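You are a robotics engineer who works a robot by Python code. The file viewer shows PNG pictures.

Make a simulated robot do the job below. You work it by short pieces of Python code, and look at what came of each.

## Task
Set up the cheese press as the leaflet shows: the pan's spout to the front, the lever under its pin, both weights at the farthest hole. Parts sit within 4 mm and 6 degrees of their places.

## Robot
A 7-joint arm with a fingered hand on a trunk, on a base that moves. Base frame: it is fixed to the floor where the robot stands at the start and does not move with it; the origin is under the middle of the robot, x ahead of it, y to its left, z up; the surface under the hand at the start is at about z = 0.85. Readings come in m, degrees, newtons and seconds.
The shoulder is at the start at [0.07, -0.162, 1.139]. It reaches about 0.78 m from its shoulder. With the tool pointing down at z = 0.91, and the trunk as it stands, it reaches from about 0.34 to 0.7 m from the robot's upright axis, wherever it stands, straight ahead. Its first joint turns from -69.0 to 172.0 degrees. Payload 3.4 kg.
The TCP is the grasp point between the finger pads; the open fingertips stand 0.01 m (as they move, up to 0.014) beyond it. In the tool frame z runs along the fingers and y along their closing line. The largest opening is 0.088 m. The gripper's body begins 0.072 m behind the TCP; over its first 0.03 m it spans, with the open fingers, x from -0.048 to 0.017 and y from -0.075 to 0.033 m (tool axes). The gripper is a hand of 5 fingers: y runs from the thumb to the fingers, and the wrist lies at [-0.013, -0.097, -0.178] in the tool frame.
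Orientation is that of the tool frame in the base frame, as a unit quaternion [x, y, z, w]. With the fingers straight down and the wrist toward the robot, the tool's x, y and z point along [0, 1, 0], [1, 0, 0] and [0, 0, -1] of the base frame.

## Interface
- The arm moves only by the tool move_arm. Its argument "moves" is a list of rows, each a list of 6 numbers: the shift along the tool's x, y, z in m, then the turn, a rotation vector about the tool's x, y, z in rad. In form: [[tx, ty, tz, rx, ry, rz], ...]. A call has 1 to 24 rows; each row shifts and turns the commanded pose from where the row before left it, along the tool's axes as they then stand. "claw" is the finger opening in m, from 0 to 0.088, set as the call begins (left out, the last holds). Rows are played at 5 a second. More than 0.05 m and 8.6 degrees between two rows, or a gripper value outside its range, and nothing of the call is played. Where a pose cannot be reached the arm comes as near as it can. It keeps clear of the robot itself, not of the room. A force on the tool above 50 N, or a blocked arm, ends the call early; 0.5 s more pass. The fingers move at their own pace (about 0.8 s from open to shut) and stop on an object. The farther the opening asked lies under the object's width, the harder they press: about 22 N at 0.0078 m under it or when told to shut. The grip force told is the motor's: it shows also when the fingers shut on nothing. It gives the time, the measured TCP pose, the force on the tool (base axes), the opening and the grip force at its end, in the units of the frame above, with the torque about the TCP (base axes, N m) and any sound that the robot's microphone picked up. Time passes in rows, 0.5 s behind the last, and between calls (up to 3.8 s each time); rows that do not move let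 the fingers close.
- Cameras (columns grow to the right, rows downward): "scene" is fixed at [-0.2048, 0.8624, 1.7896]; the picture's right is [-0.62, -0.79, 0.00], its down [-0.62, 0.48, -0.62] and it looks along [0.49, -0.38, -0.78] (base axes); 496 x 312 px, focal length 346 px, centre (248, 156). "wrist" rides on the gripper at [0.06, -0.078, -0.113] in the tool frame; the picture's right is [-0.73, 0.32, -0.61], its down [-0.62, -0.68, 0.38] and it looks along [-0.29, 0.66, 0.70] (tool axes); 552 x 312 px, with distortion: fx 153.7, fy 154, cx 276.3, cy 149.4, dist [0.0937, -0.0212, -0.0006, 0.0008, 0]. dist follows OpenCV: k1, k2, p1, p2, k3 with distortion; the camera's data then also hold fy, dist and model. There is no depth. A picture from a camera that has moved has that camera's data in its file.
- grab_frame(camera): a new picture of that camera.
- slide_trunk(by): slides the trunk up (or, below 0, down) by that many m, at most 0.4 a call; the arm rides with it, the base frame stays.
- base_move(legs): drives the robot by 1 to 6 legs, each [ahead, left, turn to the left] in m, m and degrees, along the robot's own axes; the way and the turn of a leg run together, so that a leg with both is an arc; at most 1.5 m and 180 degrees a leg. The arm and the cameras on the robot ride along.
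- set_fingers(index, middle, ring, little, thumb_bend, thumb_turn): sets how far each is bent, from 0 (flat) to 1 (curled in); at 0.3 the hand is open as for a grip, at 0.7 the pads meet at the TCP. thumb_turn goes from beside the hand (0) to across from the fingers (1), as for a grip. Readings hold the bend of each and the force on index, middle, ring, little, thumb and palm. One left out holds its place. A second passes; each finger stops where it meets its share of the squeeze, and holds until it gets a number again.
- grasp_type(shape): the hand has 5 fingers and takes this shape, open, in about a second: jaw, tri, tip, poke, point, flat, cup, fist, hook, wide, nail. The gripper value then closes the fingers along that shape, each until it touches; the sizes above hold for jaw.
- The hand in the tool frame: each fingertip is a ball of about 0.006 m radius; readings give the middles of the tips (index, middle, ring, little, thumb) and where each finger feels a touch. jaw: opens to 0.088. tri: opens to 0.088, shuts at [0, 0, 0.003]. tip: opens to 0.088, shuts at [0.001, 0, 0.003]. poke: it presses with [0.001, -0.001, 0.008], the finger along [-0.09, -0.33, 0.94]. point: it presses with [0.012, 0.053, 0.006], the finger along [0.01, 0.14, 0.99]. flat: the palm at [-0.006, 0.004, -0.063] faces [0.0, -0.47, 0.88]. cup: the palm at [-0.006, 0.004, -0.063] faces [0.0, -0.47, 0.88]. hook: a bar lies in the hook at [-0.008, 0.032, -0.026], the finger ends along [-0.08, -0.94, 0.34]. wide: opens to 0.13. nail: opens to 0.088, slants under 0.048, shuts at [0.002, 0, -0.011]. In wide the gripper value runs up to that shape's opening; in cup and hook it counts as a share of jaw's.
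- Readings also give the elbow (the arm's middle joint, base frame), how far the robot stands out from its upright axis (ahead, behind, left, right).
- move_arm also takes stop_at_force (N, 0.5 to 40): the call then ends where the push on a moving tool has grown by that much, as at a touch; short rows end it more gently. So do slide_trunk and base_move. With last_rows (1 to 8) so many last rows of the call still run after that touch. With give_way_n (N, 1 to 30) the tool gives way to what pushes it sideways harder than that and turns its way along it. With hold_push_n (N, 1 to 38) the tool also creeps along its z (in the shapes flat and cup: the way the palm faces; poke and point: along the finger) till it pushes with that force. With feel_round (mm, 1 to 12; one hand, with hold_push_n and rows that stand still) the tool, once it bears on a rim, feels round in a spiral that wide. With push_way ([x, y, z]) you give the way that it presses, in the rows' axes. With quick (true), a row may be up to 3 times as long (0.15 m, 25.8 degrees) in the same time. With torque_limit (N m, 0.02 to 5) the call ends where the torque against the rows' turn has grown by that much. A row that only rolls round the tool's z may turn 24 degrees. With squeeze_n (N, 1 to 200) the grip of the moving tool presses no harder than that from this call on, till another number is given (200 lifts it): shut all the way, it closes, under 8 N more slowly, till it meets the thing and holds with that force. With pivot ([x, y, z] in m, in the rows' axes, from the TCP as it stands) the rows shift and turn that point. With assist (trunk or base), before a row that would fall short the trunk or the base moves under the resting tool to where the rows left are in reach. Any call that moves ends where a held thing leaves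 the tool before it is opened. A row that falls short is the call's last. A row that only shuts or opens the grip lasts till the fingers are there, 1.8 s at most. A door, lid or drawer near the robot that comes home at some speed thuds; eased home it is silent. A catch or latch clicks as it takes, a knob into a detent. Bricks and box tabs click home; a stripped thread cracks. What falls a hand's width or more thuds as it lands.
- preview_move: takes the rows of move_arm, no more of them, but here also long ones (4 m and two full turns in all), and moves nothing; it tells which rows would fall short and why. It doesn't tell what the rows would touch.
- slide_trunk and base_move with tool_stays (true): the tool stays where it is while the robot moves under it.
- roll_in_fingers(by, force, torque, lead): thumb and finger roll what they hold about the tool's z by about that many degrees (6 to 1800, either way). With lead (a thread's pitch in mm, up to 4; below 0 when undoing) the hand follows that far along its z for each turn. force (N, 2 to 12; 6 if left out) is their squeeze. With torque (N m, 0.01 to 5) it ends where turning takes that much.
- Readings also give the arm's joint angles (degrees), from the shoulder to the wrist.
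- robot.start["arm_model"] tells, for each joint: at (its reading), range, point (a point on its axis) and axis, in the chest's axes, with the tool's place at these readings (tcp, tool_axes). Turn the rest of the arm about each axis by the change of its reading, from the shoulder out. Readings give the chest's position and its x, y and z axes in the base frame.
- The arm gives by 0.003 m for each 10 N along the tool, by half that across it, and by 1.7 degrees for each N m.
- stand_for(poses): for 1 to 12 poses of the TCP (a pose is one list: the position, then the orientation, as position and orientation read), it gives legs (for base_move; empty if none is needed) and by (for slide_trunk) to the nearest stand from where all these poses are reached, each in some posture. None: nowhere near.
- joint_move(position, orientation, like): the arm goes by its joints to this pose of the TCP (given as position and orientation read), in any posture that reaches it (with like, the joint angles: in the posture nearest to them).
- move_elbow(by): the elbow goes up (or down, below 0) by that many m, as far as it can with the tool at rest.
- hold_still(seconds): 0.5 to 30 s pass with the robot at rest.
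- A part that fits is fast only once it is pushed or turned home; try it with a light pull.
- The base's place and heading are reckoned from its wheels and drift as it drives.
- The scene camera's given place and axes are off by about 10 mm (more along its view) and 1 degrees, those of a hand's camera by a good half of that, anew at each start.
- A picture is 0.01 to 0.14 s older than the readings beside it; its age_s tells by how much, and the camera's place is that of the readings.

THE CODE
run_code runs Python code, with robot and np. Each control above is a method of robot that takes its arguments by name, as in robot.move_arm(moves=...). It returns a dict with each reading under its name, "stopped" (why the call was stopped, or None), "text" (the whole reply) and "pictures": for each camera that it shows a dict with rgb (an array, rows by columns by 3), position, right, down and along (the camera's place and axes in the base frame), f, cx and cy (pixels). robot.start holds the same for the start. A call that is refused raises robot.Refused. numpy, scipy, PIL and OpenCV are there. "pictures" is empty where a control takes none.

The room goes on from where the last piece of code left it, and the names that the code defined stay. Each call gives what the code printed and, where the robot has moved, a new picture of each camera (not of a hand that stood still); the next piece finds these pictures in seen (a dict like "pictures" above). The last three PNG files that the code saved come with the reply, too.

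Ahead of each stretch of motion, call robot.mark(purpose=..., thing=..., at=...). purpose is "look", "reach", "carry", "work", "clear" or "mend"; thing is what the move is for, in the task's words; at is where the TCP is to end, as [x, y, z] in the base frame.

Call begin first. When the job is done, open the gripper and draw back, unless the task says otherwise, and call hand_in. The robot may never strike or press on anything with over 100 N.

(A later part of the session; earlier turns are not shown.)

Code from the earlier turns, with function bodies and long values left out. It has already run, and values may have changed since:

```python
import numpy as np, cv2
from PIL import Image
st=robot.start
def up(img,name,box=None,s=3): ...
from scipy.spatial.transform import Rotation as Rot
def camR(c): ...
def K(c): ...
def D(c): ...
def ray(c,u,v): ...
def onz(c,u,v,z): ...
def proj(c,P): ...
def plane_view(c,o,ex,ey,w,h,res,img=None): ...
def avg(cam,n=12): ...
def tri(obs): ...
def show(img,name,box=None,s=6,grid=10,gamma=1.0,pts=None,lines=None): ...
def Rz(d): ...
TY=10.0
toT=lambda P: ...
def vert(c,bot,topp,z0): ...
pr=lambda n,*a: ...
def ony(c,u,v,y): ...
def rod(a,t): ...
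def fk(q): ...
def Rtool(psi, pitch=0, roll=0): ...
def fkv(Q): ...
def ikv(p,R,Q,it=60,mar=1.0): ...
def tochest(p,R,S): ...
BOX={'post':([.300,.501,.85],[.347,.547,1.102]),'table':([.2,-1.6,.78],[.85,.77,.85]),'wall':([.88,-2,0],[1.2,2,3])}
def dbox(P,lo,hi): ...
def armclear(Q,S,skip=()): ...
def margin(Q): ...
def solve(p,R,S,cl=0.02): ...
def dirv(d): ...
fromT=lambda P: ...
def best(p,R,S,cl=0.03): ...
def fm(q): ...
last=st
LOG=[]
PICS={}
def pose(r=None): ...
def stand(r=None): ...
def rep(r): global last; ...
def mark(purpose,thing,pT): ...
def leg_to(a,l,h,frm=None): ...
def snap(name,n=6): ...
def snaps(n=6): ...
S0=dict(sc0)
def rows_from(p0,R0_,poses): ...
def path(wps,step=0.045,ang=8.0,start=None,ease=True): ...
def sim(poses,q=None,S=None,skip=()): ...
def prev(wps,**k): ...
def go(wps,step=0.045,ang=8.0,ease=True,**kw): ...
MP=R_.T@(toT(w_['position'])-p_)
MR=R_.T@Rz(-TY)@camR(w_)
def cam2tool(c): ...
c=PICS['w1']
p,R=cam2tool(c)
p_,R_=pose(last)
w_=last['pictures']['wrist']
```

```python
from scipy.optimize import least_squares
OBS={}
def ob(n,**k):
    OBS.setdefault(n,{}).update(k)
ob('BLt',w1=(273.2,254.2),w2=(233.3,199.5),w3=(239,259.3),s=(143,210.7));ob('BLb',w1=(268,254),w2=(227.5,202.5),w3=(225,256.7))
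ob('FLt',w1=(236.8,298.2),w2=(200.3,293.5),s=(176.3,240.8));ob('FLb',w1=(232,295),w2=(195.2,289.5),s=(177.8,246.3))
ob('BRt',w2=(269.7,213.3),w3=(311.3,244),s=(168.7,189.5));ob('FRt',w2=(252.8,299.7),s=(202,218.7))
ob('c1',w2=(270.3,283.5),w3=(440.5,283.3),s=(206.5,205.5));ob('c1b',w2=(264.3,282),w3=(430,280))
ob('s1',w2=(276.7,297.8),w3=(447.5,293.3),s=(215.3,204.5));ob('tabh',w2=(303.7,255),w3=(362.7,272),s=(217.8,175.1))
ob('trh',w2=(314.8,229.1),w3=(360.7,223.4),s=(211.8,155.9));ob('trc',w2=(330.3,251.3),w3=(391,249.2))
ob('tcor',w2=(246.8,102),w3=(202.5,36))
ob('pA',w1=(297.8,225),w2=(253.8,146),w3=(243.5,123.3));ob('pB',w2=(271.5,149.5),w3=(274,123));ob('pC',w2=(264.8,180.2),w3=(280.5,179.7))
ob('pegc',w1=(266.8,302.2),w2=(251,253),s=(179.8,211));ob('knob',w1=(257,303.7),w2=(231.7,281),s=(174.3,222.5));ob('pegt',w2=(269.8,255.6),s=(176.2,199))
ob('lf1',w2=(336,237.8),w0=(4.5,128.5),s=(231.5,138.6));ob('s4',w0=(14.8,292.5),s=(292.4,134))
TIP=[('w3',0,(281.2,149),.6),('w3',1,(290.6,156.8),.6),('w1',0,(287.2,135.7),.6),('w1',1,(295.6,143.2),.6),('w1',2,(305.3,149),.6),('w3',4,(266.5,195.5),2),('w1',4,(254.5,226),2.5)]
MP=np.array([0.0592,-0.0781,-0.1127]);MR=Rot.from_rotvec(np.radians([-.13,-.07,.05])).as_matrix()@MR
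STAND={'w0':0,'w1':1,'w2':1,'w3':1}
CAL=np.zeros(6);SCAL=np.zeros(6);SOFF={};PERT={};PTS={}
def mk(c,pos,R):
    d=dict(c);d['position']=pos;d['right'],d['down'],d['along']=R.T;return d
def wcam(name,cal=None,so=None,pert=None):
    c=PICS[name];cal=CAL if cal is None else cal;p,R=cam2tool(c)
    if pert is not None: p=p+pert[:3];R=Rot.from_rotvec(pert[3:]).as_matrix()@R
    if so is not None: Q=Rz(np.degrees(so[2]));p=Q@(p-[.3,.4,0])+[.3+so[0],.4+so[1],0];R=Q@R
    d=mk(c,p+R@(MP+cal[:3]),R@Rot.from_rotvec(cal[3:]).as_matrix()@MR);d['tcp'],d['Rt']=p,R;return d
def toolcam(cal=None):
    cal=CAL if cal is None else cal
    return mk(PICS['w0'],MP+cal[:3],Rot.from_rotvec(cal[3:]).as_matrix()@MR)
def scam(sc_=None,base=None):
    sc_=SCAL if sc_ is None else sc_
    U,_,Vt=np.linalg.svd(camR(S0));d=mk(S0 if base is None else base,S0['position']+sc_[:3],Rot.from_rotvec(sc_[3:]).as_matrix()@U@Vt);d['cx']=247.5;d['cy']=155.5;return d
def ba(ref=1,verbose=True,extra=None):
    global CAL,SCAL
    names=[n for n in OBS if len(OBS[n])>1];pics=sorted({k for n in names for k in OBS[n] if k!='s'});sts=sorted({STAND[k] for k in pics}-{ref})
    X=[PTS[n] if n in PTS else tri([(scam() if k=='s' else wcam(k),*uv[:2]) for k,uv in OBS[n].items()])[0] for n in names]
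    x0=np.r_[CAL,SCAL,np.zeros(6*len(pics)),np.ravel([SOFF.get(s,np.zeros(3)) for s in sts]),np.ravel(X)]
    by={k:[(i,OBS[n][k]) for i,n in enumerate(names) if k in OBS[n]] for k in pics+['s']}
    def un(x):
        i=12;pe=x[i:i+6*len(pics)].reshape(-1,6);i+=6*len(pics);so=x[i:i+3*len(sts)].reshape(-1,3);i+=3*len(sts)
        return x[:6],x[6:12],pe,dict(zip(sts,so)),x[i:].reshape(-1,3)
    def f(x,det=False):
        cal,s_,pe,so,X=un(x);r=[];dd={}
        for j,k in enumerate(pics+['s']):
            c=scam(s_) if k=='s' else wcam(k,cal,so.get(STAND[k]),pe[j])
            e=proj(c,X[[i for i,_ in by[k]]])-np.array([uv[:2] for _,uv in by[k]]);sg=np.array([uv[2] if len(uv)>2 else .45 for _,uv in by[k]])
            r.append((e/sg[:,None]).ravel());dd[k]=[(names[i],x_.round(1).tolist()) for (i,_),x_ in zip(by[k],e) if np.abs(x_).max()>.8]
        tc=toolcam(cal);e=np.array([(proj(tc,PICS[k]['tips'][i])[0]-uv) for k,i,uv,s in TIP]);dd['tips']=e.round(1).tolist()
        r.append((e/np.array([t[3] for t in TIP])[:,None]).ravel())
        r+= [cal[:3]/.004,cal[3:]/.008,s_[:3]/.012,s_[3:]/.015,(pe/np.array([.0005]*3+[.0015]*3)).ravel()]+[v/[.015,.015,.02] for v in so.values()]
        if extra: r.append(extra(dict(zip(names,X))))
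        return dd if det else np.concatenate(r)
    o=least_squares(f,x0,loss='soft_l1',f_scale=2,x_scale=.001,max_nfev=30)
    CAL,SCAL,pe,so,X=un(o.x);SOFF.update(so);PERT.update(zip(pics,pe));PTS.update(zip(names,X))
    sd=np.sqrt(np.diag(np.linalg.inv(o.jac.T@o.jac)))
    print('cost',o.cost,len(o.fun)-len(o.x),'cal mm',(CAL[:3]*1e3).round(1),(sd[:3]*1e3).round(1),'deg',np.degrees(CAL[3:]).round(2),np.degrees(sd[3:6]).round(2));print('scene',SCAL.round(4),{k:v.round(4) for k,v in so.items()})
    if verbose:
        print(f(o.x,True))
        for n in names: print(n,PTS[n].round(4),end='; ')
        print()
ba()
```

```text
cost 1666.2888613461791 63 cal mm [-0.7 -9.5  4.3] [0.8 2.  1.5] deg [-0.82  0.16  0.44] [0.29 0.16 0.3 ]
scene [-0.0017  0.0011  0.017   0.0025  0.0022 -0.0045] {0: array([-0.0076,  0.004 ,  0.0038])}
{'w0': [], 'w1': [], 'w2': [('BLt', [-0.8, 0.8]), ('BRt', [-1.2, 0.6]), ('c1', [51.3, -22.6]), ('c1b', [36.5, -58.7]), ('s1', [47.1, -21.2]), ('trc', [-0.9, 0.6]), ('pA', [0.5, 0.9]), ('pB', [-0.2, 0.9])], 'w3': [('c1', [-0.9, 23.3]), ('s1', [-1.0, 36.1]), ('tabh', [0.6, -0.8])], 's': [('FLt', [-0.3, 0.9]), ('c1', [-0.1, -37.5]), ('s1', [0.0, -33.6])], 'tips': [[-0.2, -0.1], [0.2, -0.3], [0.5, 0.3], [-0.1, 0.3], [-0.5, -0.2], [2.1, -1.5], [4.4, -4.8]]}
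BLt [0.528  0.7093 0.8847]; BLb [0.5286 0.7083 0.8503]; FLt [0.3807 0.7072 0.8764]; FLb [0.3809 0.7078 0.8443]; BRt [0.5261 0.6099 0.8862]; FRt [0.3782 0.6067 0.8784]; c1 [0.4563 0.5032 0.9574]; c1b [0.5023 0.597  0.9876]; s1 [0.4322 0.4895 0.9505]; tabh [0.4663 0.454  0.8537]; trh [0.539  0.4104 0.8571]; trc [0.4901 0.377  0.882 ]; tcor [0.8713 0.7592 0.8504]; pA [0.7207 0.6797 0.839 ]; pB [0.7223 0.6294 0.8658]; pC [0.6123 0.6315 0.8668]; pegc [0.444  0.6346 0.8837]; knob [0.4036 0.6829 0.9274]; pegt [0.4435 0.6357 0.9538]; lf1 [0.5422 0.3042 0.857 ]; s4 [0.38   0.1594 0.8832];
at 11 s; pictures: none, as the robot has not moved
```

```python
for n in ('c1','c1b','s1'): OBS[n].pop('w3')
ob('s4',w3=(447.5,293.3,1));ob('c4',w3=(440.5,283.3),s=(291.5,129),w0=(54,275.7,.8))
PTS.clear();CAL=np.zeros(6);SCAL=np.zeros(6);SOFF.clear()
ba()
def cw(k): return wcam(k,None,SOFF.get(STAND[k]),PERT.get(k))
def circ(cen,r,n=73,ax=None):
    t=np.linspace(0,2*np.pi,n);A=np.eye(3) if ax is None else ax
    return np.array(cen)+r*(np.cos(t)[:,None]*A[:,0]+np.sin(t)[:,None]*A[:,1])
def dcurve(c,P,uv):
    q=proj(c,P);a=q[:-1];b=q[1:];uv=np.array(uv,float)[:,None];d=b-a
    t=np.clip(((uv-a)*d).sum(-1)/((d*d).sum(-1)+1e-12),0,1);e=uv-a-t[...,None]*d;n=np.linalg.norm(e,axis=-1);i=n.argmin(1);k=np.arange(len(i))
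    return n[k,i]*np.sign(d[i,0]*e[k,i,1]-d[i,1]*e[k,i,0])
rim={'w3':[(232.5,135),(233.3,145),(236.5,157),(243,168.5),(252,178),(262,184.3),(234,123),(240,113.5),(248,108.3),(270,111),(280,117.5),(289,126.5)],
'w2':[(245,158),(247,168),(252,176.5),(260,182.5),(269,184.2),(277,181),(282,173),(282.6,165),(279.5,155),(274,147.5),(247.5,146),(254,140.2)],
's':[(110.3,181),(155,172),(137,159.2),(128,194),(120,165.5),(147,162),(150,183.5),(140,191),(116,190.5)]}
bot={'w3':[(227.7,145),(230,157),(235,168),(243,178),(252,185)],'w2':[(242.7,162),(245.5,172),(251,179.5)],'s':[(128,196.3),(140,194),(150,187)]}
cams={k:(scam() if k=='s' else cw(k)) for k in rim}
def f(x): return np.concatenate([dcurve(cams[k],circ(x[:3],x[3]),v) for k,v in rim.items()]+[dcurve(cams[k],circ([x[0],x[1],x[4]],x[3]),v) for k,v in bot.items()])
o=least_squares(f,[.67,.648,.865,.07,.85],x_scale=.001);print(o.x.round(4),o.fun.round(1));pan=o.x
c=cams['w3'];show(c['f32'],'a.png',(210,85,320,200),s=10,gamma=.7,lines=[proj(c,circ(pan[:3],pan[3])),proj(c,circ([pan[0],pan[1],pan[4]],pan[3]))])
im=[plane_view(cams[k],[pan[0]+.11,pan[1]+.11,pan[2]-.004],[0,-1,0],[-1,0,0],.22,.22,.0004) for k in cams];Image.fromarray(np.hstack(im)).save('b.png')
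```

```text
cost 18.006576923410556 63 cal mm [-2.5 -4.3  4.7] [0.7 1.6 1.3] deg [ 0.45 -0.19  0.04] [0.23 0.14 0.26]
scene [-0.0026  0.0005  0.0088  0.0041 -0.0038 -0.0171] {0: array([-0.0018,  0.0061, -0.023 ])}
{'w0': [], 'w1': [], 'w2': [], 'w3': [('s4', [-0.1, 2.4]), ('c4', [0.2, -0.9])], 's': [], 'tips': [[-0.7, -0.1], [-0.1, 0.1], [0.6, -0.1], [0.2, 0.3], [-0.1, 0.0], [-0.1, 0.2], [1.0, -1.9]]}
BLt [0.5279 0.7034 0.8809]; BLb [0.5272 0.7023 0.8446]; FLt [0.3785 0.7042 0.8806]; FLb [0.3781 0.705  0.85  ]; BRt [0.5269 0.6028 0.8827]; FRt [0.3763 0.6038 0.8806]; c1 [0.4008 0.5622 0.8728]; s1 [0.3817 0.5429 0.8755]; tabh [0.4664 0.4469 0.8518]; trh [0.5402 0.4021 0.8519]; trc [0.4919 0.3652 0.878 ]; tcor [0.8541 0.7601 0.8508]; pA [0.7022 0.6884 0.8557]; pB [0.7241 0.626  0.8574]; pC [0.6145 0.6241 0.8582]; pegc [0.4418 0.6317 0.8857]; knob [0.4023 0.6796 0.929 ]; pegt [0.4429 0.631  0.9516]; lf1 [0.5402 0.298  0.8523]; s4 [0.3745 0.1565 0.8793]; c4 [0.3934 0.1349 0.8716]; 
[0.6682 0.6419 0.867  0.0699 0.8514] [-0.9 -0.8 -0.1  0.2  0.2 -0.1  0.1  0.6  1.3  0.4 -0.1 -0.3 -0.4 -0.1
  0.3  0.4  0.2 -0.1 -0.5 -0.8 -1.1 -1.2  0.3  0.8  0.2  1.3  0.1 -0.1
 -0.7 -0.1  0.2 -0.2 -0.2 -0.4 -0.1  0.3  0.4  0.3 -0.5 -0.1  0.2 -0.4
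 -0.3 -0.1]
at 11 s; pictures: a.png, b.png
```

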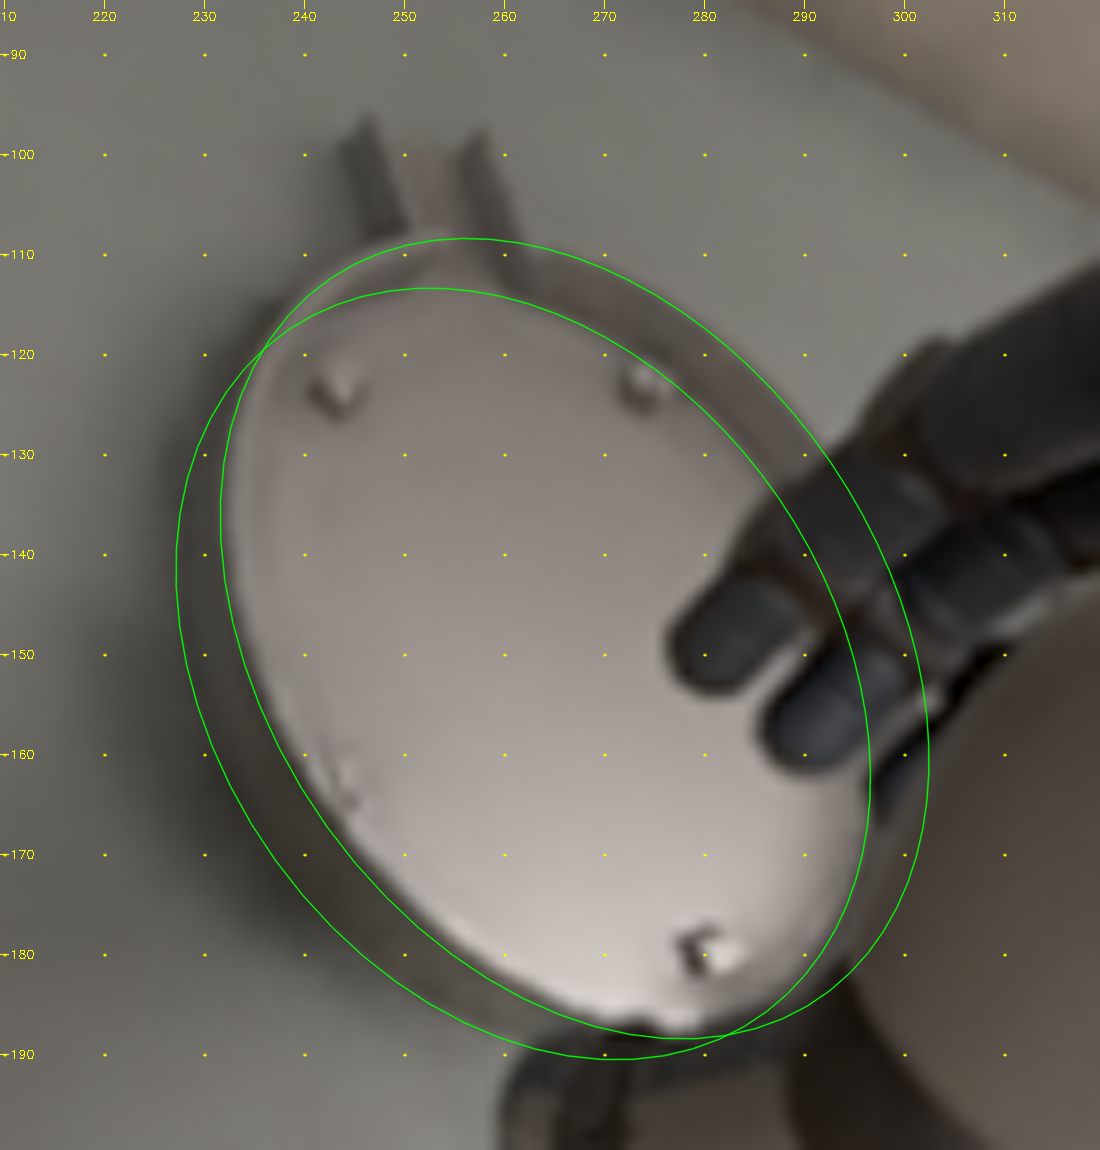

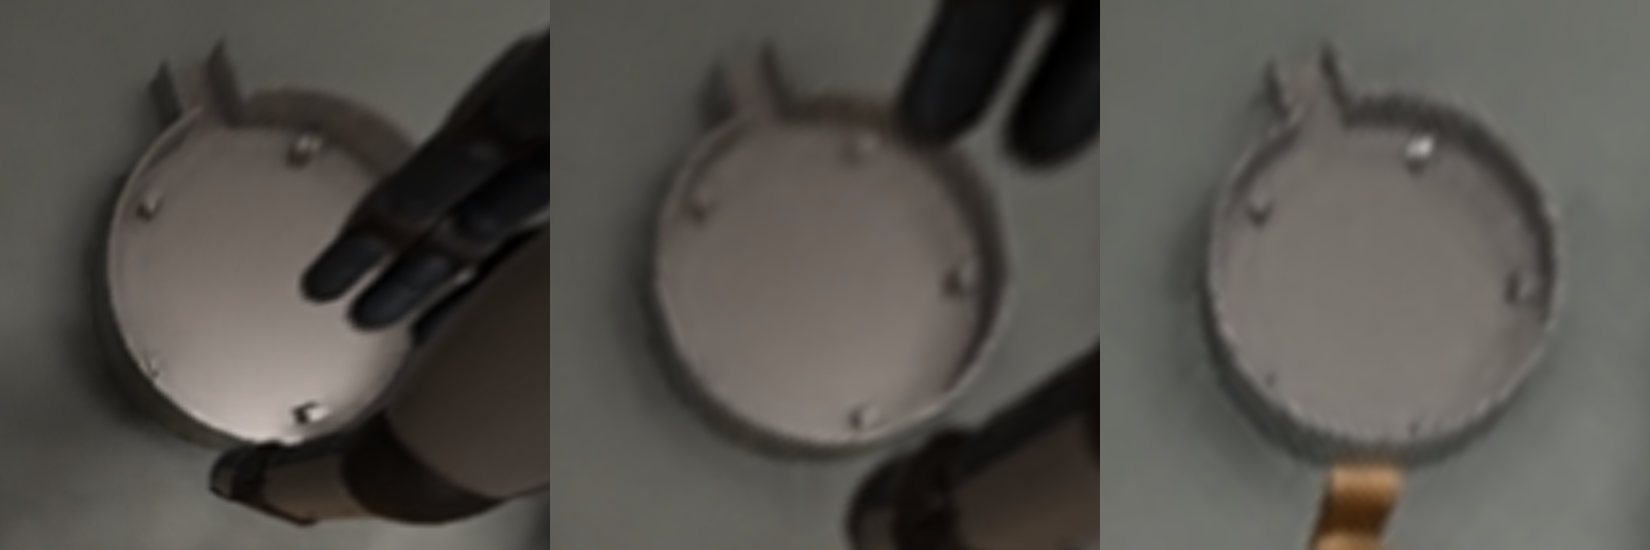

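```python
def sync():
    global CUR
    c=robot.grab_frame(camera='wrist')['pictures']['wrist']
    for k in ('position','right','down','along'): c[k]=toT(c[k])
    CUR=cam2tool(c);return CUR
def go(wps,step=0.045,ang=8.0,ease=True,tail=None,**kw):
    global CUR
    rows,ps=path(wps,step,ang,start=CUR,ease=ease)
    if tail: rows=rows+tail
    nc=-(-len(rows)//24);m=-(-len(rows)//nc)
    for i in range(0,len(rows),m):
        r=rep(robot.move_arm(moves=rows[i:i+m],**kw))
        if r['stopped']: break
    p,R=pose();print('   err mm',((p-ps[-1][0])*1000).round(1),'deg %.1f'%np.degrees(Rot.from_matrix(R.T@ps[-1][1]).magnitude()))
    CUR=ps[-1] if not r['stopped'] and not tail else pose()
    return r
def prev(wps,**k):
    rows,ps=path(wps,start=CUR,**k);sim(ps)
    if len(rows)>24:
        s=-(-len(ps)//23);rows=rows_from(*CUR,ps[s-1::s]+([ps[-1]] if len(ps)%s else []))
    print(robot.preview_move(moves=rows)['text'].split('fingertips')[0])
print(tri([(cw('w3'),335.7,293.7),(cw('w2'),259.8,201.5),(cw('w1'),291,266)]))
sync();print(CUR[0])
psi=-26;Rg=Rtool(psi);G=np.array([pan[0],pan[1],.864])-.0688*Rg[:,1]+.009*Rg[:,0];print(G)
mark('reach','pan',G)
go([(G+[0,0,.035],Rg),(G+[0,0,.014],Rg)],step=.03,claw=.03)
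go([(G+[0,0,-.004],Rg)],step=.004,ease=False,stop_at_force=2.5,tail=[[0,0,-.001,0,0,0]],last_rows=1)
c=snap('w4');STAND['w4']=1;print(cam2tool(c)[0]);show(c['f32'],'a.png',(200,70,380,230),s=7,gamma=.7,lines=[proj(cw('w4'),circ(pan[:3],pan[3]))])
```

```text
(array([0.5164408 , 0.68475254, 0.9682828 ]), [array([-1.4,  0.4]), array([-0. ,  0.4]), array([ 0.4, -0.1])])
[0.59810946 0.6931044  0.93774311]
[0.61031145 0.68015763 0.864     ]
t 12.1 stop None p [0.6087 0.6784 0.8783] psi -26.4 z [ 0.005 -0.006 -1.   ] F [-1.1 -0.5  1.9] T [-0.02 -0.04 -0.04] w 0.0295 gf 0.1
   q [76.1, 28.2, -121.6, 59.1, -125.7, 58.5, -66.1] S [-0.05   0.625 29.547  1.296] ff [2.1, 0.0, 0.1, 0.0, 0.0, 0.0]
    ['touch: [[0.008, 0.0198, 0.0071], -, -, -, -]', "joints allow a turn about the tool's z of: [30.0, -60.0]"]
   err mm [-1.7 -1.7  0.3] deg 0.6
t 13.8 stop stopped in row 6: the force on the tool changed by as much as was asked; the commanded pose now lies on the row's line, as far along as the tool got p [0.6095 0.6783 0.8646] psi -25.8 z [ 0.001 -0.006 -1.   ] F [-0.5  0.5  0.2] T [-0.05  0.03  0.01] w 0.0295 gf 0.0
   q [74.4, 27.2, -121.6, 56.4, -125.9, 56.8, -66.6] S [-0.048  0.627 29.559  1.297] ff [0.2, 0.1, 0.0, 0.2, 0.7, 0.0]
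    ['touch: [-, -, -, -, [-0.0043, -0.0177, 0.0031]]', "joints allow a turn about the tool's z of: [30.0, -60.0]", "stopped in row 6: the force on the tool changed by as much as was asked; the commanded pose now lies on the row's line, as far along as the tool got"]
   err mm [-0.8 -1.9  4.6] deg 0.4
[0.60993455 0.67922883 0.86351538]
at 14 s; pictures: scene, wrist, a.png
```

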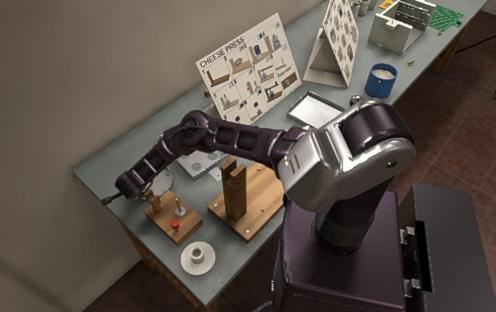

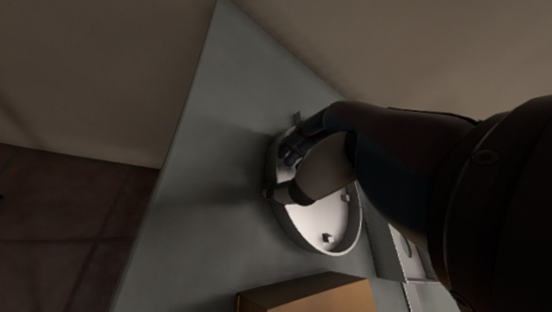

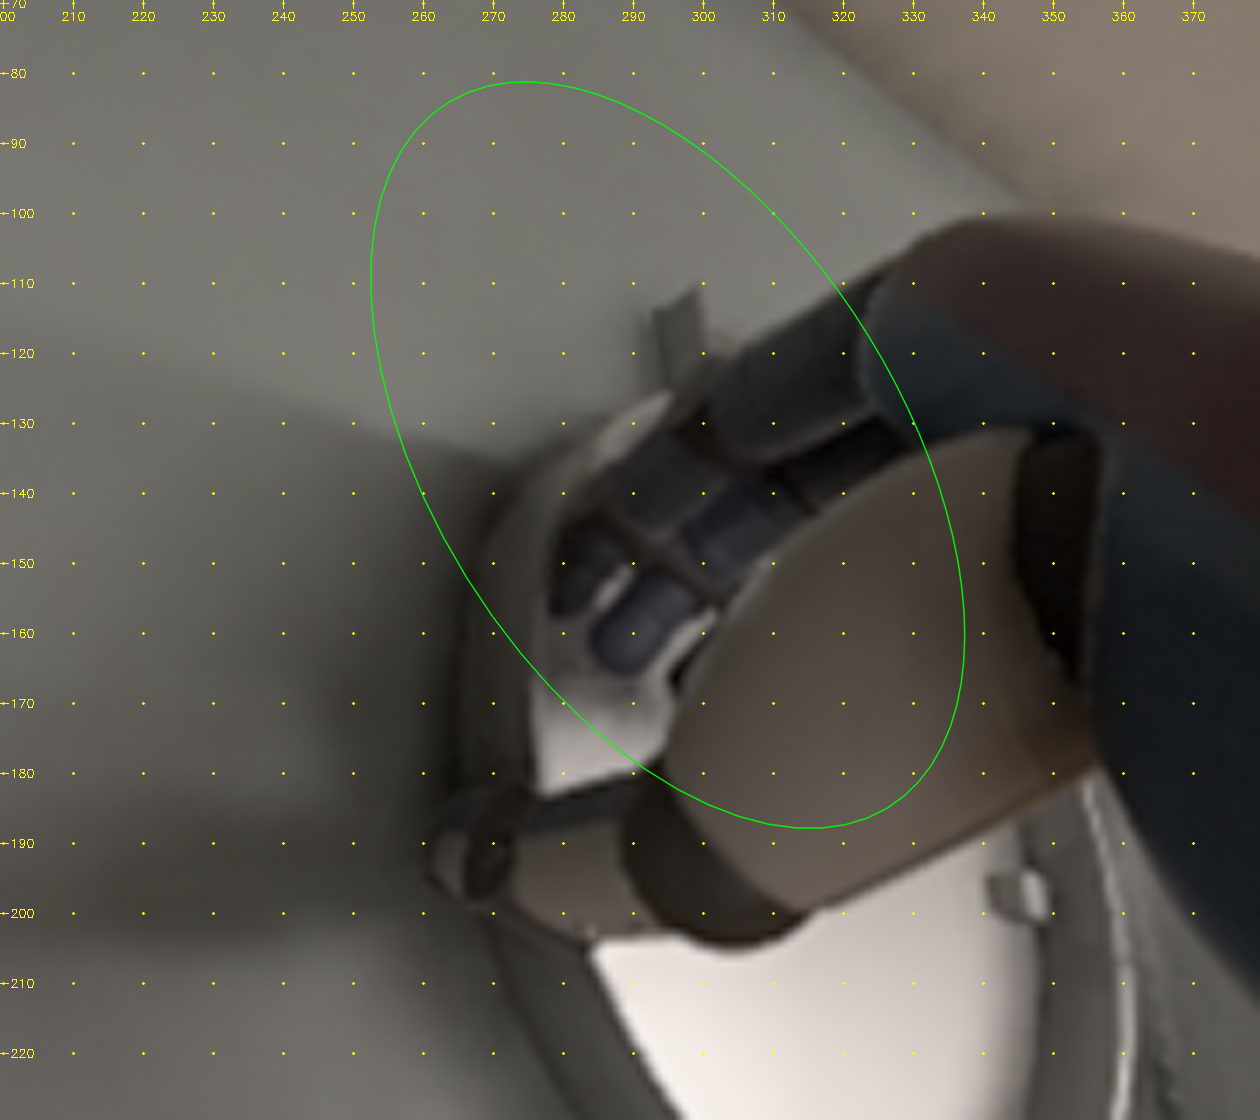

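```python
c=PICS['w4'];show(c['f32'],'a.png',(225,95,425,312),s=6,gamma=.7)
s2=snaps();show(s2['f32'],'b.png',(90,120,260,280),s=8,gamma=.7,lines=[proj(scam(),circ(pan[:3],pan[3]))])
print(LOG[-2]['text'])
```

```text
time: 12.1
position: [0.4816, 0.7738, 0.8783]
orientation: [0.8, 0.599, 0.001, 0.004]
force: [-1.0, -0.7, 1.9]
wrist_torque: [-0.01, -0.04, -0.04]
width: 0.0295
grip_force: 0.1
shape: jaw
bend: [0.57, 0.56, 0.56, 0.56, 0.57, 1.0]
finger forces: [2.1, 0.0, 0.1, 0.0, 0.0, 0.0]
fingertips: [[0.0048, 0.0201, 0.003], [-0.0083, 0.0211, 0.0035], [-0.0226, 0.0215, 0.0], [-0.0355, 0.0222, -0.0099], [0.0002, -0.022, 0.0028]]
touch: [[0.008, 0.0198, 0.0071], -, -, -, -]
joint angles: [76.1, 28.2, -121.6, 59.1, -125.7, 58.5, -66.1]
elbow: [0.2856, 0.6064, 1.2138]
joints allow a turn about the tool's z of: [30.0, -60.0]
trunk travel left (down, up): [-0.782, 0.158]
robot x, y, heading: [-0.1615, 0.6117, 39.6]
stands out: [0.633, 0.261, 0.261, 0.363]
chest position: [-0.1574, 0.6073, 1.2959]
chest axes: [[0.7711, 0.6367, -0.0003], [-0.6367, 0.7711, 0.0016], [0.0013, -0.0011, 1.0]]
at 14 s; pictures: a.png, b.png
```

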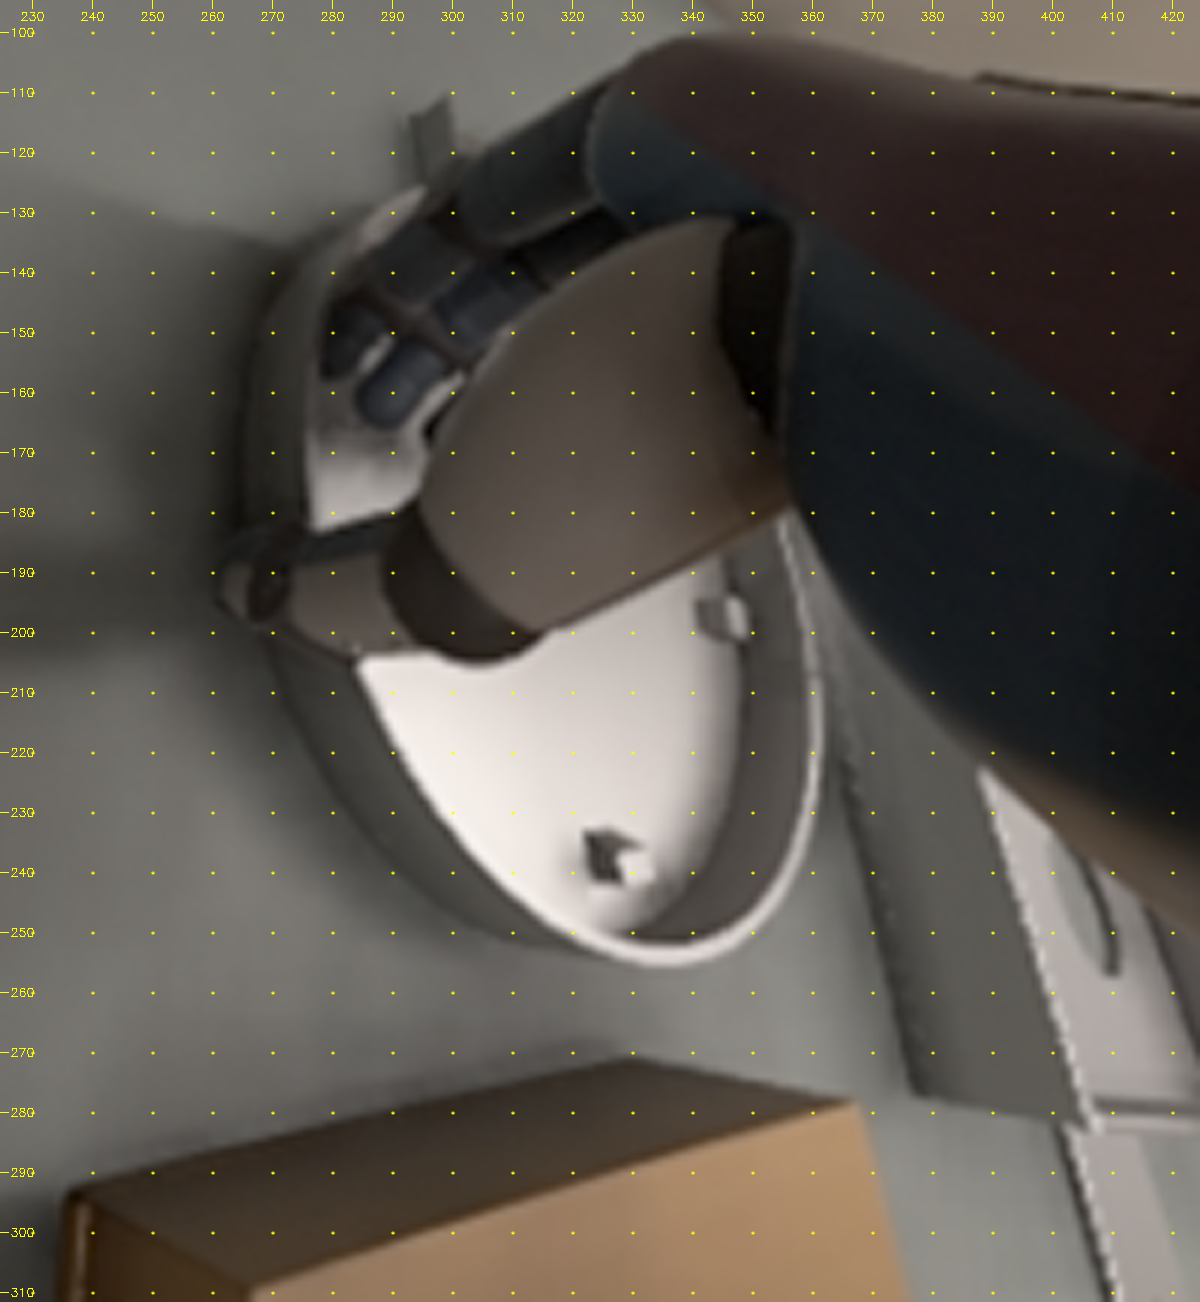

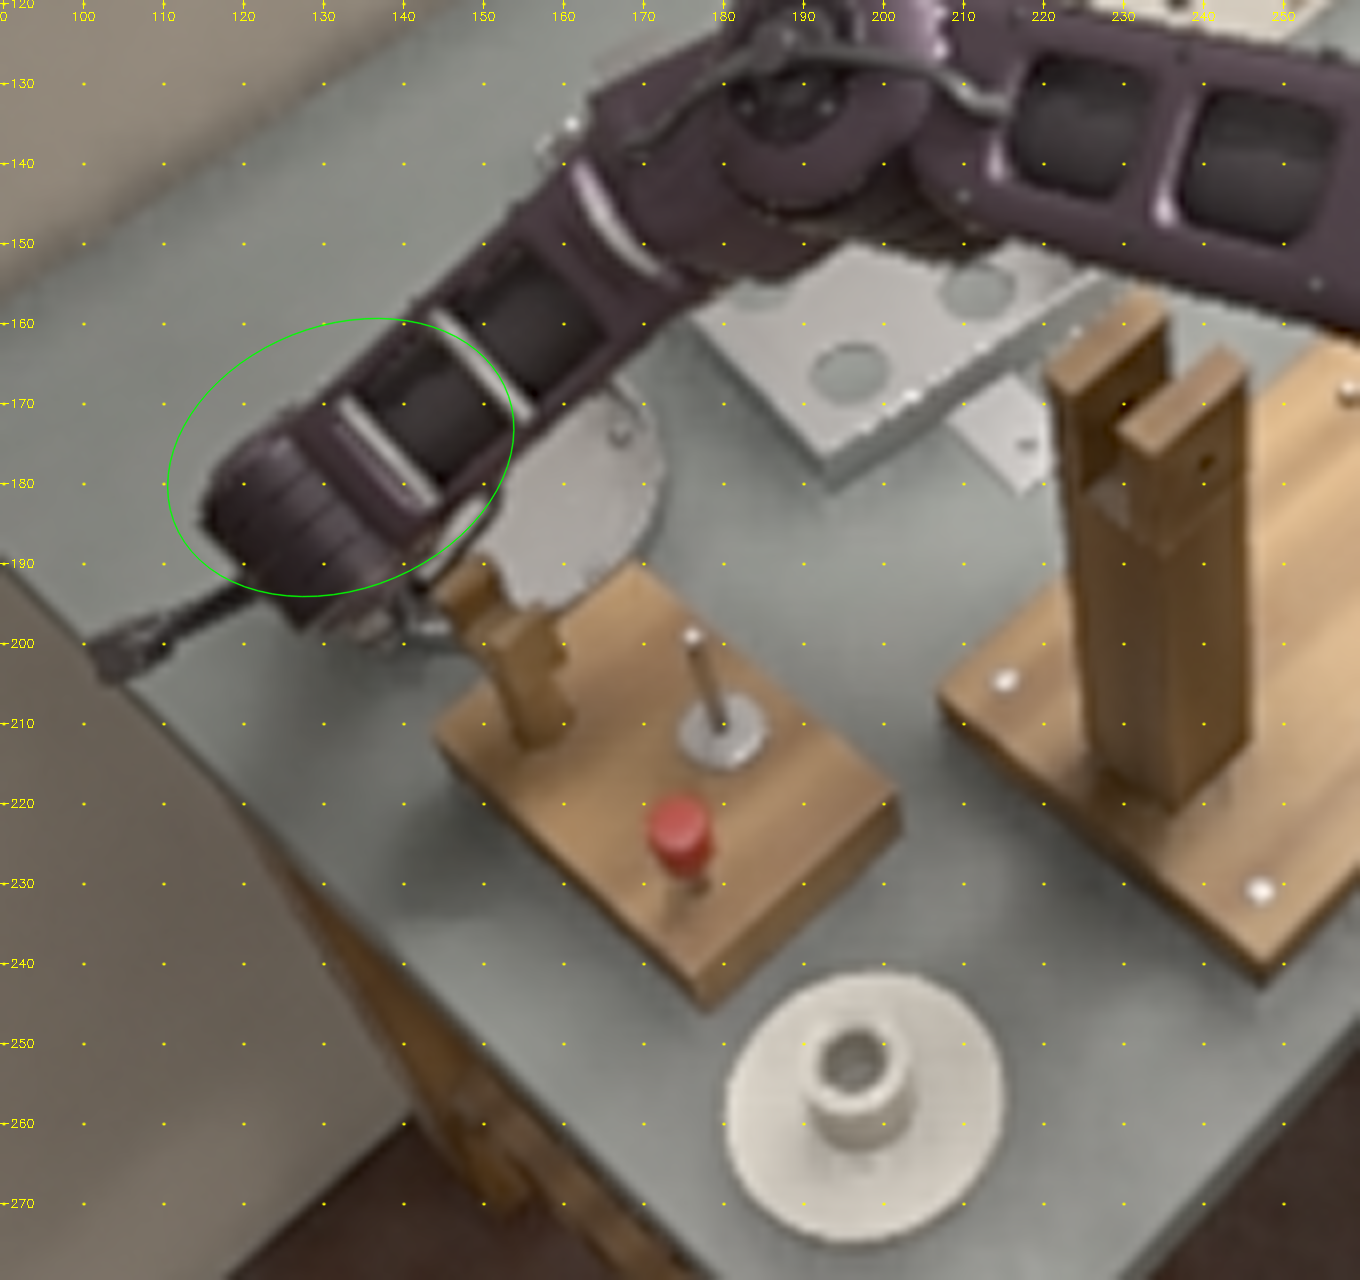

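```python
ob('BLt',w4=(266,309.3));ob('BLb',w4=(236.3,293));ob('BRt',w4=(367.5,278));ob('BRb',w4=(329.5,271),w3=(291,243.5,1))
ba(verbose=True)
c=cw('w4');sc=scam()
rimw=[(275.6,170),(276.5,182),(283.5,206),(293,224),(305,240),(320,251.5),(335,255.6),(348,252.5),(357,241),(361.6,222),(361,205),(357,186),(277,150),(284,135)]
botw=[(264.5,170),(271,207),(280,226),(294,243),(310,251.5),(266.5,152)]
rims=[(173,178),(171,171),(170.5,186)]
def f(x): return np.r_[dcurve(c,circ(x[:3],x[3]),rimw),dcurve(c,circ([x[0],x[1],x[4]],x[3]),botw),.5*dcurve(sc,circ(x[:3],x[3]),rims),(x[3]-.070)/.001,(x[4]-.8505)/.001]
o=least_squares(f,[.61,.61,.865,.07,.85],x_scale=.001);print(o.x.round(4),o.fun.round(1));pan2=o.x
for uv in [(329.8,239.2),(347.5,198)]:
    P=onz(c,*uv,.860);d=P-pan2[:3];print(P,np.hypot(*d[:2]),np.degrees(np.arctan2(d[1],d[0]))%360)
for uv,z in [((292.8,113.7),.8505),((299,110.7),.862)]:
    P=onz(c,*uv,z);d=P-pan2[:3];print(P,np.hypot(*d[:2]),np.degrees(np.arctan2(d[1],d[0]))%360)
for uv,z in [((243.3,99),.8505),((246.3,96),.862),((257.7,97.5),.862)]:
    P=onz(cw('w3'),*uv,z);d=P-pan[:3];print('old',P,np.hypot(*d[:2]),np.degrees(np.arctan2(d[1],d[0]))%360)
show(c['f32'],'a.png',(245,95,385,275),s=7,gamma=.7,lines=[proj(c,circ(pan2[:3],pan2[3])),proj(c,circ([pan2[0],pan2[1],pan2[4]],pan2[3]))])
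```

```text
cost 18.60168941769919 70 cal mm [-2.8 -4.1  4.6] [0.7 1.5 1.2] deg [ 0.53 -0.17 -0.02] [0.2  0.13 0.25]
scene [-0.0022 -0.0002  0.009   0.0045 -0.0032 -0.0165] {0: array([-0.0011,  0.0058, -0.0221])}
{'w0': [], 'w1': [], 'w2': [], 'w3': [('s4', [-0.1, 2.4]), ('c4', [0.2, -0.9])], 'w4': [], 's': [], 'tips': [[-0.7, -0.1], [-0.1, 0.1], [0.7, -0.1], [0.2, 0.3], [-0.1, 0.0], [-0.3, 0.3], [0.7, -1.9]]}
BLt [0.5277 0.7036 0.881 ]; BLb [0.5269 0.7026 0.8449]; FLt [0.3784 0.7042 0.8809]; FLb [0.378  0.705  0.8502]; BRt [0.5269 0.6029 0.8826]; FRt [0.3762 0.6037 0.8807]; c1 [0.4008 0.5622 0.8728]; s1 [0.3817 0.5428 0.8756]; tabh [0.4665 0.447  0.8516]; trh [0.5403 0.4021 0.8515]; trc [0.4921 0.3652 0.8777]; tcor [0.8533 0.7606 0.8508]; pA [0.7018 0.6888 0.8557]; pB [0.7238 0.6265 0.8573]; pC [0.6143 0.6243 0.8581]; pegc [0.4418 0.6317 0.8858]; knob [0.4022 0.6796 0.9291]; pegt [0.4429 0.6309 0.9516]; lf1 [0.5405 0.2982 0.8521]; s4 [0.3748 0.1563 0.8788]; c4 [0.3939 0.1346 0.8711]; BRb [0.5273 0.6089 0.8503]; 
[0.6112 0.6155 0.8684 0.0704 0.8503] [-0.   0.6  0.7  0.3  0.4 -0.1 -0.6  0.2  0.1  0.4  0.4  0.4 -0.2 -1.
 -0.2 -0.3  0.1  0.3 -0.9  0.9  0.9  0.6  0.7  0.4 -0.2]
[0.55305919 0.61287753 0.86      ] 0.05822933710039223 182.54570103958233
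[0.59718126 0.5604336  0.86      ] 0.056795470845353795 255.67774973477253
[0.70763325 0.63819698 0.8505    ] 0.09904634048508354 13.268818911919052
[0.70518835 0.63760052 0.862     ] 0.09652981307535285 13.257311329548143
old [0.75678925 0.68654452 0.8505    ] 0.09919611137089178 26.742205781572853
old [0.75436949 0.68661397 0.862     ] 0.09707324837470069 27.421498186040616
old [0.76301468 0.66360066 0.862     ] 0.09726138234978583 12.887004523730429
at 14 s; pictures: a.png
```

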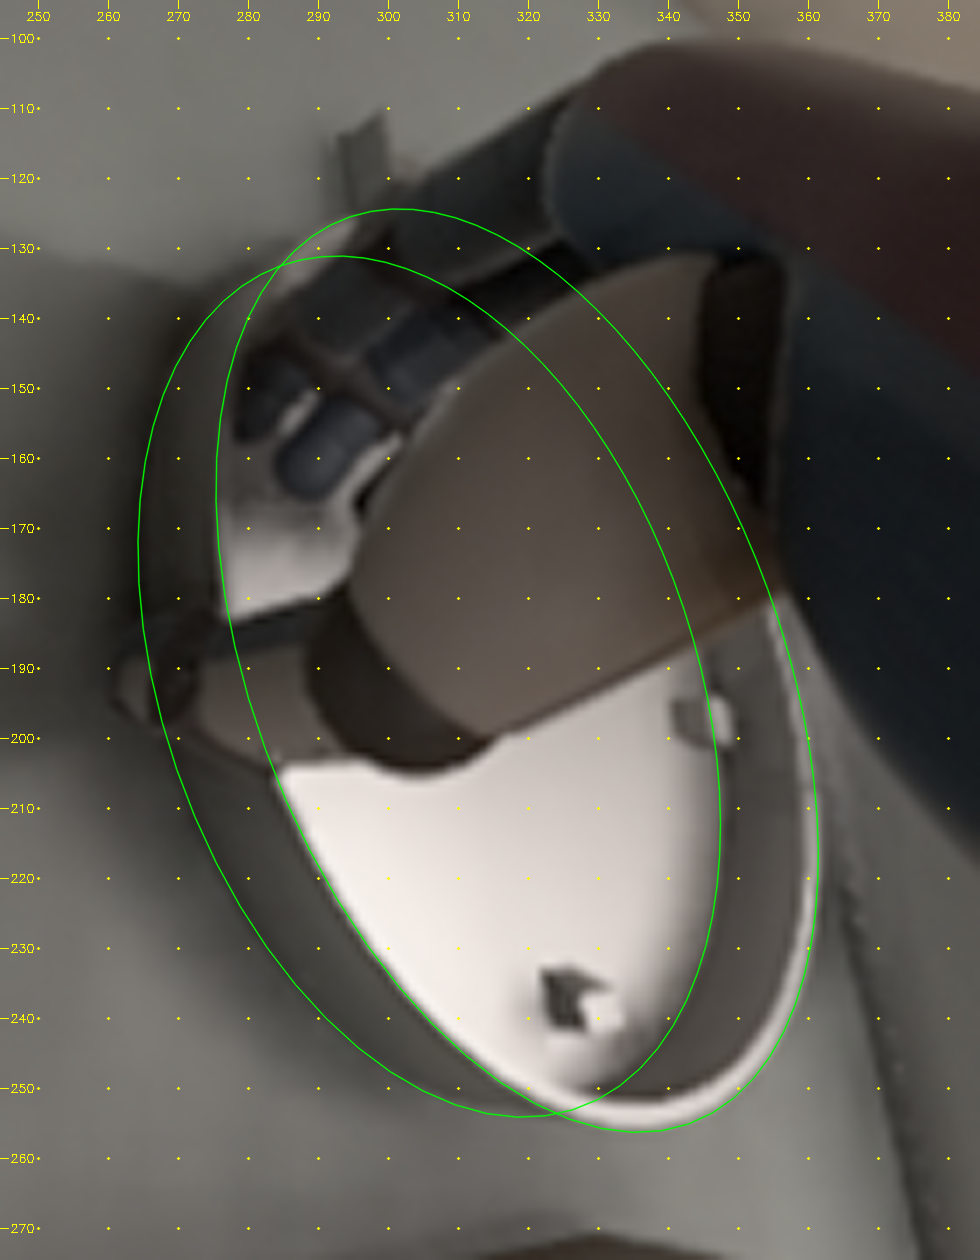

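```python
BOX['plunger']=([.48,.66,.85],[.518,.69,.966]);BOX['peg']=([.438,.626,.85],[.448,.636,.954])
P2=np.array([pan2[0],pan2[1],.864]);PCt=np.array([.316,.406,.886]);rot=174
for S in [(-.05,.626,29.55,1.3),(-.05,.626,29.55,1.4),(-.05,.626,29.55,1.22),(-.05,.626,50,1.3),(0,.5,50,1.3)]:
    print(S)
    for psi,pit in [(-95,0),(-87,0),(-90,-15),(21,0),(30,0),(39,0)]:
        print('  ',psi,pit,fm(best(P2-.0688*dirv(psi),Rtool(psi,pit),S,.01)),fm(best(PCt-.0688*dirv(psi+rot),Rtool(psi+rot,pit),S,.01)))
```

```text
(-0.05, 0.626, 29.55, 1.3)
   -95 0 None (19, [-47, 104, -46, 98, 51, 41, -1])
   -87 0 None (20, [60, 100, -127, 94, -8, 35, 41])
   -90 -15 None (28, [57, 103, -119, 106, -56, 21, 91])
   21 0 None (17, [81, 3, 130, 87, -122, -64, 121])
   30 0 (20, [54, 62, -92, 84, -144, 26, -123]) (15, [82, 0, 132, 91, 55, 57, -63])
   39 0 (50, [31, 59, -56, 79, 59, -30, 12]) (16, [81, -6, 130, 95, 58, 54, -71])
(-0.05, 0.626, 29.55, 1.4)
   -95 0 None (44, [17, 80, -102, 77, 34, 37, 11])
   -87 0 None (42, [-23, 76, -46, 72, -6, 38, 34])
   -90 -15 None (52, [18, 83, -94, 87, -4, 14, 42])
   21 0 None (15, [60, 54, -123, 64, -64, 66, 13])
   30 0 (24, [58, 45, -123, 59, -16, -10, 128]) (18, [63, 1, 128, 69, 65, 62, -56])
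   39 0 (49, [43, 47, -88, 52, 97, -8, -15]) (19, [63, -4, 127, 73, 65, 57, -62])
(-0.05, 0.626, 29.55, 1.22)
   -95 0 None (27, [69, 119, -117, 109, -37, 39, 74])
   -87 0 None (31, [67, 116, -114, 105, -37, 44, 69])
   -90 -15 None (27, [61, 116, -107, 116, -68, 36, 104])
   21 0 None (17, [95, 3, 129, 98, 47, 62, -60])
   30 0 (36, [78, 69, -111, 96, 44, -31, 58]) (19, [94, -3, 128, 102, -130, -59, 113])
   39 0 (42, [38, 68, -58, 92, 61, -38, 18]) (13, [91, -10, 125, 106, 54, 57, -76])
(-0.05, 0.626, 50, 1.3)
   -95 0 None (15, [-21, 92, -100, 89, 70, 66, -13])
   -87 0 None (16, [-23, 93, -95, 86, 62, 64, -12])
   -90 -15 (18, [69, 14, 116, 36, 61, 62, -82]) (32, [-33, 100, -82, 100, 74, 45, -20])
   21 0 None (18, [-8, 93, -54, 91, -64, 63, 16])
   30 0 (53, [-11, 82, -37, 90, 17, -19, 82]) (18, [71, 19, 127, 95, 71, 63, -80])
   39 0 (58, [31, 85, -85, 85, -7, -7, 105]) (13, [-12, 91, -45, 100, -82, 68, 19])
(0, 0.5, 50, 1.3)
   -95 0 None (24, [132, 84, 117, 119, -91, -52, 140])
   -87 0 None (27, [8, 98, -110, 117, -103, -40, 144])
   -90 -15 (13, [72, 6, 127, 26, -137, -68, 119]) (16, [-41, 102, -61, 127, 114, 35, -61])
   21 0 None (18, [74, 82, -127, 107, -74, 62, 46])
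   30 0 (39, [40, 73, -85, 101, 14, -42, 92]) (16, [75, 79, -127, 109, -78, 64, 45])
   39 0 (45, [37, 75, -82, 99, 16, -31, 82]) (15, [78, -8, 131, 111, 77, 58, -76])
at 14 s; pictures: none, as the robot has not moved
```

```python
QN=np.array([[j1,j2,j3,80,j5,j6,j7] for j1,j2,j3 in [(100,30,-130),(75,60,-120),(60,80,-110),(30,85,-80),(0,80,-45),(-20,60,-20)] for j5,j6,j7 in [(-120,55,-60),(-60,55,40),(0,45,60),(-60,55,120)]],float)
def bestn(p,R,S,cl=0.02,skip=()):
    pc,Rc=tochest(p,R,S)
    for mar in (30,22,16,11,7,3):
        Q,e=ikv(pc,Rc,QN,it=40,mar=mar);Q=Q[(e<1e-3)&(Q[:,2]<20)]
        if len(Q): Q=Q[armclear(Q,S,skip)>cl]
        if len(Q): return Q[margin(Q).argmax()]
for S in [(-.05,.626,29.55,1.3),(-.05,.626,29.55,1.38),(-.05,.626,29.55,1.44),(-.05,.626,55,1.38),(-.02,.5,45,1.38),(0,.45,60,1.38),(0.0,.4,30,1.38),(0.05,.35,45,1.38)]:
    print(S)
    for psi,pit in [(30,0),(36,0),(36,10)]:
        print('  ',psi,pit,fm(bestn(P2-.0688*dirv(psi),Rtool(psi,0),S,.0)),fm(bestn(PCt-.0688*dirv(psi+rot),Rtool(psi+rot,pit),S,.01)))
```

```text
(-0.05, 0.626, 29.55, 1.3)
   30 0 (54, [52, 62, -89, 84, 37, -27, 55]) (9, [86, 64, -138, 91, -72, 72, 22])
   36 0 (36, [66, 61, -111, 81, 40, -16, 56]) (8, [86, 63, -138, 93, -76, 72, 22])
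   36 10 (36, [66, 61, -111, 81, 40, -16, 56]) (3, [85, 54, -143, 83, -64, 77, 15])
(-0.05, 0.626, 29.55, 1.38)
   30 0 (50, [48, 51, -97, 65, 25, -14, 70]) (16, [68, 55, -131, 74, -69, 65, 15])
   36 0 (39, [54, 50, -107, 61, 27, -6, 69]) (16, [68, 54, -131, 77, -74, 65, 16])
   36 10 (39, [54, 50, -107, 61, 27, -6, 69]) (7, [68, 45, -137, 64, -61, 73, 7])
(-0.05, 0.626, 29.55, 1.44)
   30 0 (39, [44, 38, -101, 41, -3, -2, 102]) (18, [56, 45, -128, 56, -62, 62, 6])
   36 0 (32, [42, 37, -98, 35, -5, 7, 96]) (19, [56, 45, -127, 59, -68, 62, 8])
   36 10 (32, [42, 37, -98, 35, -5, 7, 96]) (7, [55, 34, -138, 40, -51, 73, -4])
(-0.05, 0.626, 55, 1.38)
   30 0 (55, [-11, 70, -40, 73, -5, -11, 100]) (30, [42, 80, -117, 79, -60, 51, 7])
   36 0 (55, [-11, 70, -40, 69, -14, -4, 104]) (30, [44, 80, -117, 83, -67, 51, 10])
   36 10 (55, [-11, 70, -40, 69, -14, -4, 104]) (19, [49, 73, -128, 72, -56, 62, 2])
(-0.02, 0.5, 45, 1.38)
   30 0 (50, [42, 56, -92, 77, 9, -30, 94]) (22, [63, 61, -124, 88, -71, 59, 34])
   36 0 (56, [37, 57, -83, 76, 13, -25, 81]) (18, [60, 60, -120, 89, -77, 62, 35])
   36 10 (56, [37, 57, -83, 76, 13, -25, 81]) (14, [66, 51, -133, 77, -59, 67, 23])
(0, 0.45, 60, 1.38)
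   30 0 (44, [40, 66, -99, 84, 1, -36, 118]) (30, [52, 72, -117, 94, -71, 51, 40])
   36 0 (51, [27, 67, -81, 83, 0, -30, 106]) (27, [53, 70, -118, 95, -75, 53, 40])
   36 10 (51, [27, 67, -81, 83, 0, -30, 106]) (20, [59, 63, -126, 85, -58, 60, 28])
(0.0, 0.4, 30, 1.38)
   30 0 (45, [53, 23, -96, 58, 23, -36, 77]) (17, [70, 27, -130, 74, -61, 63, 40])
   36 0 (47, [49, 25, -89, 58, 26, -32, 62]) (16, [71, 24, -130, 74, -63, 65, 38])
   36 10 (47, [49, 25, -89, 58, 26, -32, 62]) (7, [70, 16, -140, 59, -44, 73, 24])
(0.05, 0.35, 45, 1.38)
   30 0 (35, [58, 34, -111, 75, 16, -46, 106]) (24, [65, 40, -123, 88, -70, 56, 56])
   36 0 (39, [54, 37, -105, 75, 14, -41, 98]) (22, [67, 37, -124, 88, -70, 58, 53])
   36 10 (39, [54, 37, -105, 75, 14, -41, 98]) (16, [68, 31, -131, 76, -51, 64, 39])
at 14 s; pictures: none, as the robot has not moved
```

```python
sync();p0,R0_=CUR
psi=36;Rg=Rtool(psi);G=np.array([pan2[0],pan2[1],.864])-.0688*Rg[:,1]+.009*Rg[:,0];print(G)
mark('mend','pan',G)
w=[(p0+[0,0,.028],R0_),(np.r_[.603,.64,.935],Rtool(-5)),(np.r_[.57,.595,.935],Rtool(22)),(G+[0,0,.035],Rg)]
prev(w,step=.035)
go(w,step=.035)
c=snap('w5');STAND['w5']=1;c=cw('w5');print(c['tcp']);show(c['f32'],'a.png',(160,50,460,312),s=5,gamma=.7,lines=[proj(c,circ(pan2[:3],pan2[3]))])
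```

```text
[0.55028062 0.58230538 0.864     ]
sim n 10 err 0.0000 clear 0.014 margin 12 [  87.   61. -134.   90. -151.   16. -103.]
every row is in reach

t 16.3 stop None p [0.5513 0.5826 0.8986] psi 35.7 z [ 0.006 -0.006 -1.   ] F [ 0.1 -0.2  0.3] T [-0.   -0.02 -0.01] w 0.0268 gf 0.0
   q [79.7, 64.0, -121.8, 90.7, -142.8, 20.8, -116.3] S [-0.048  0.626 29.555  1.293] ff [0.0, 0.0, 0.0, 0.0, 0.0, 0.1]
    ["joints allow a turn about the tool's z of: [140.0, -10.0]"]
   err mm [ 1.1  0.3 -0.4] deg 0.6
[0.54960903 0.58317025 0.89771287]
at 16 s; pictures: scene, wrist, a.png
```

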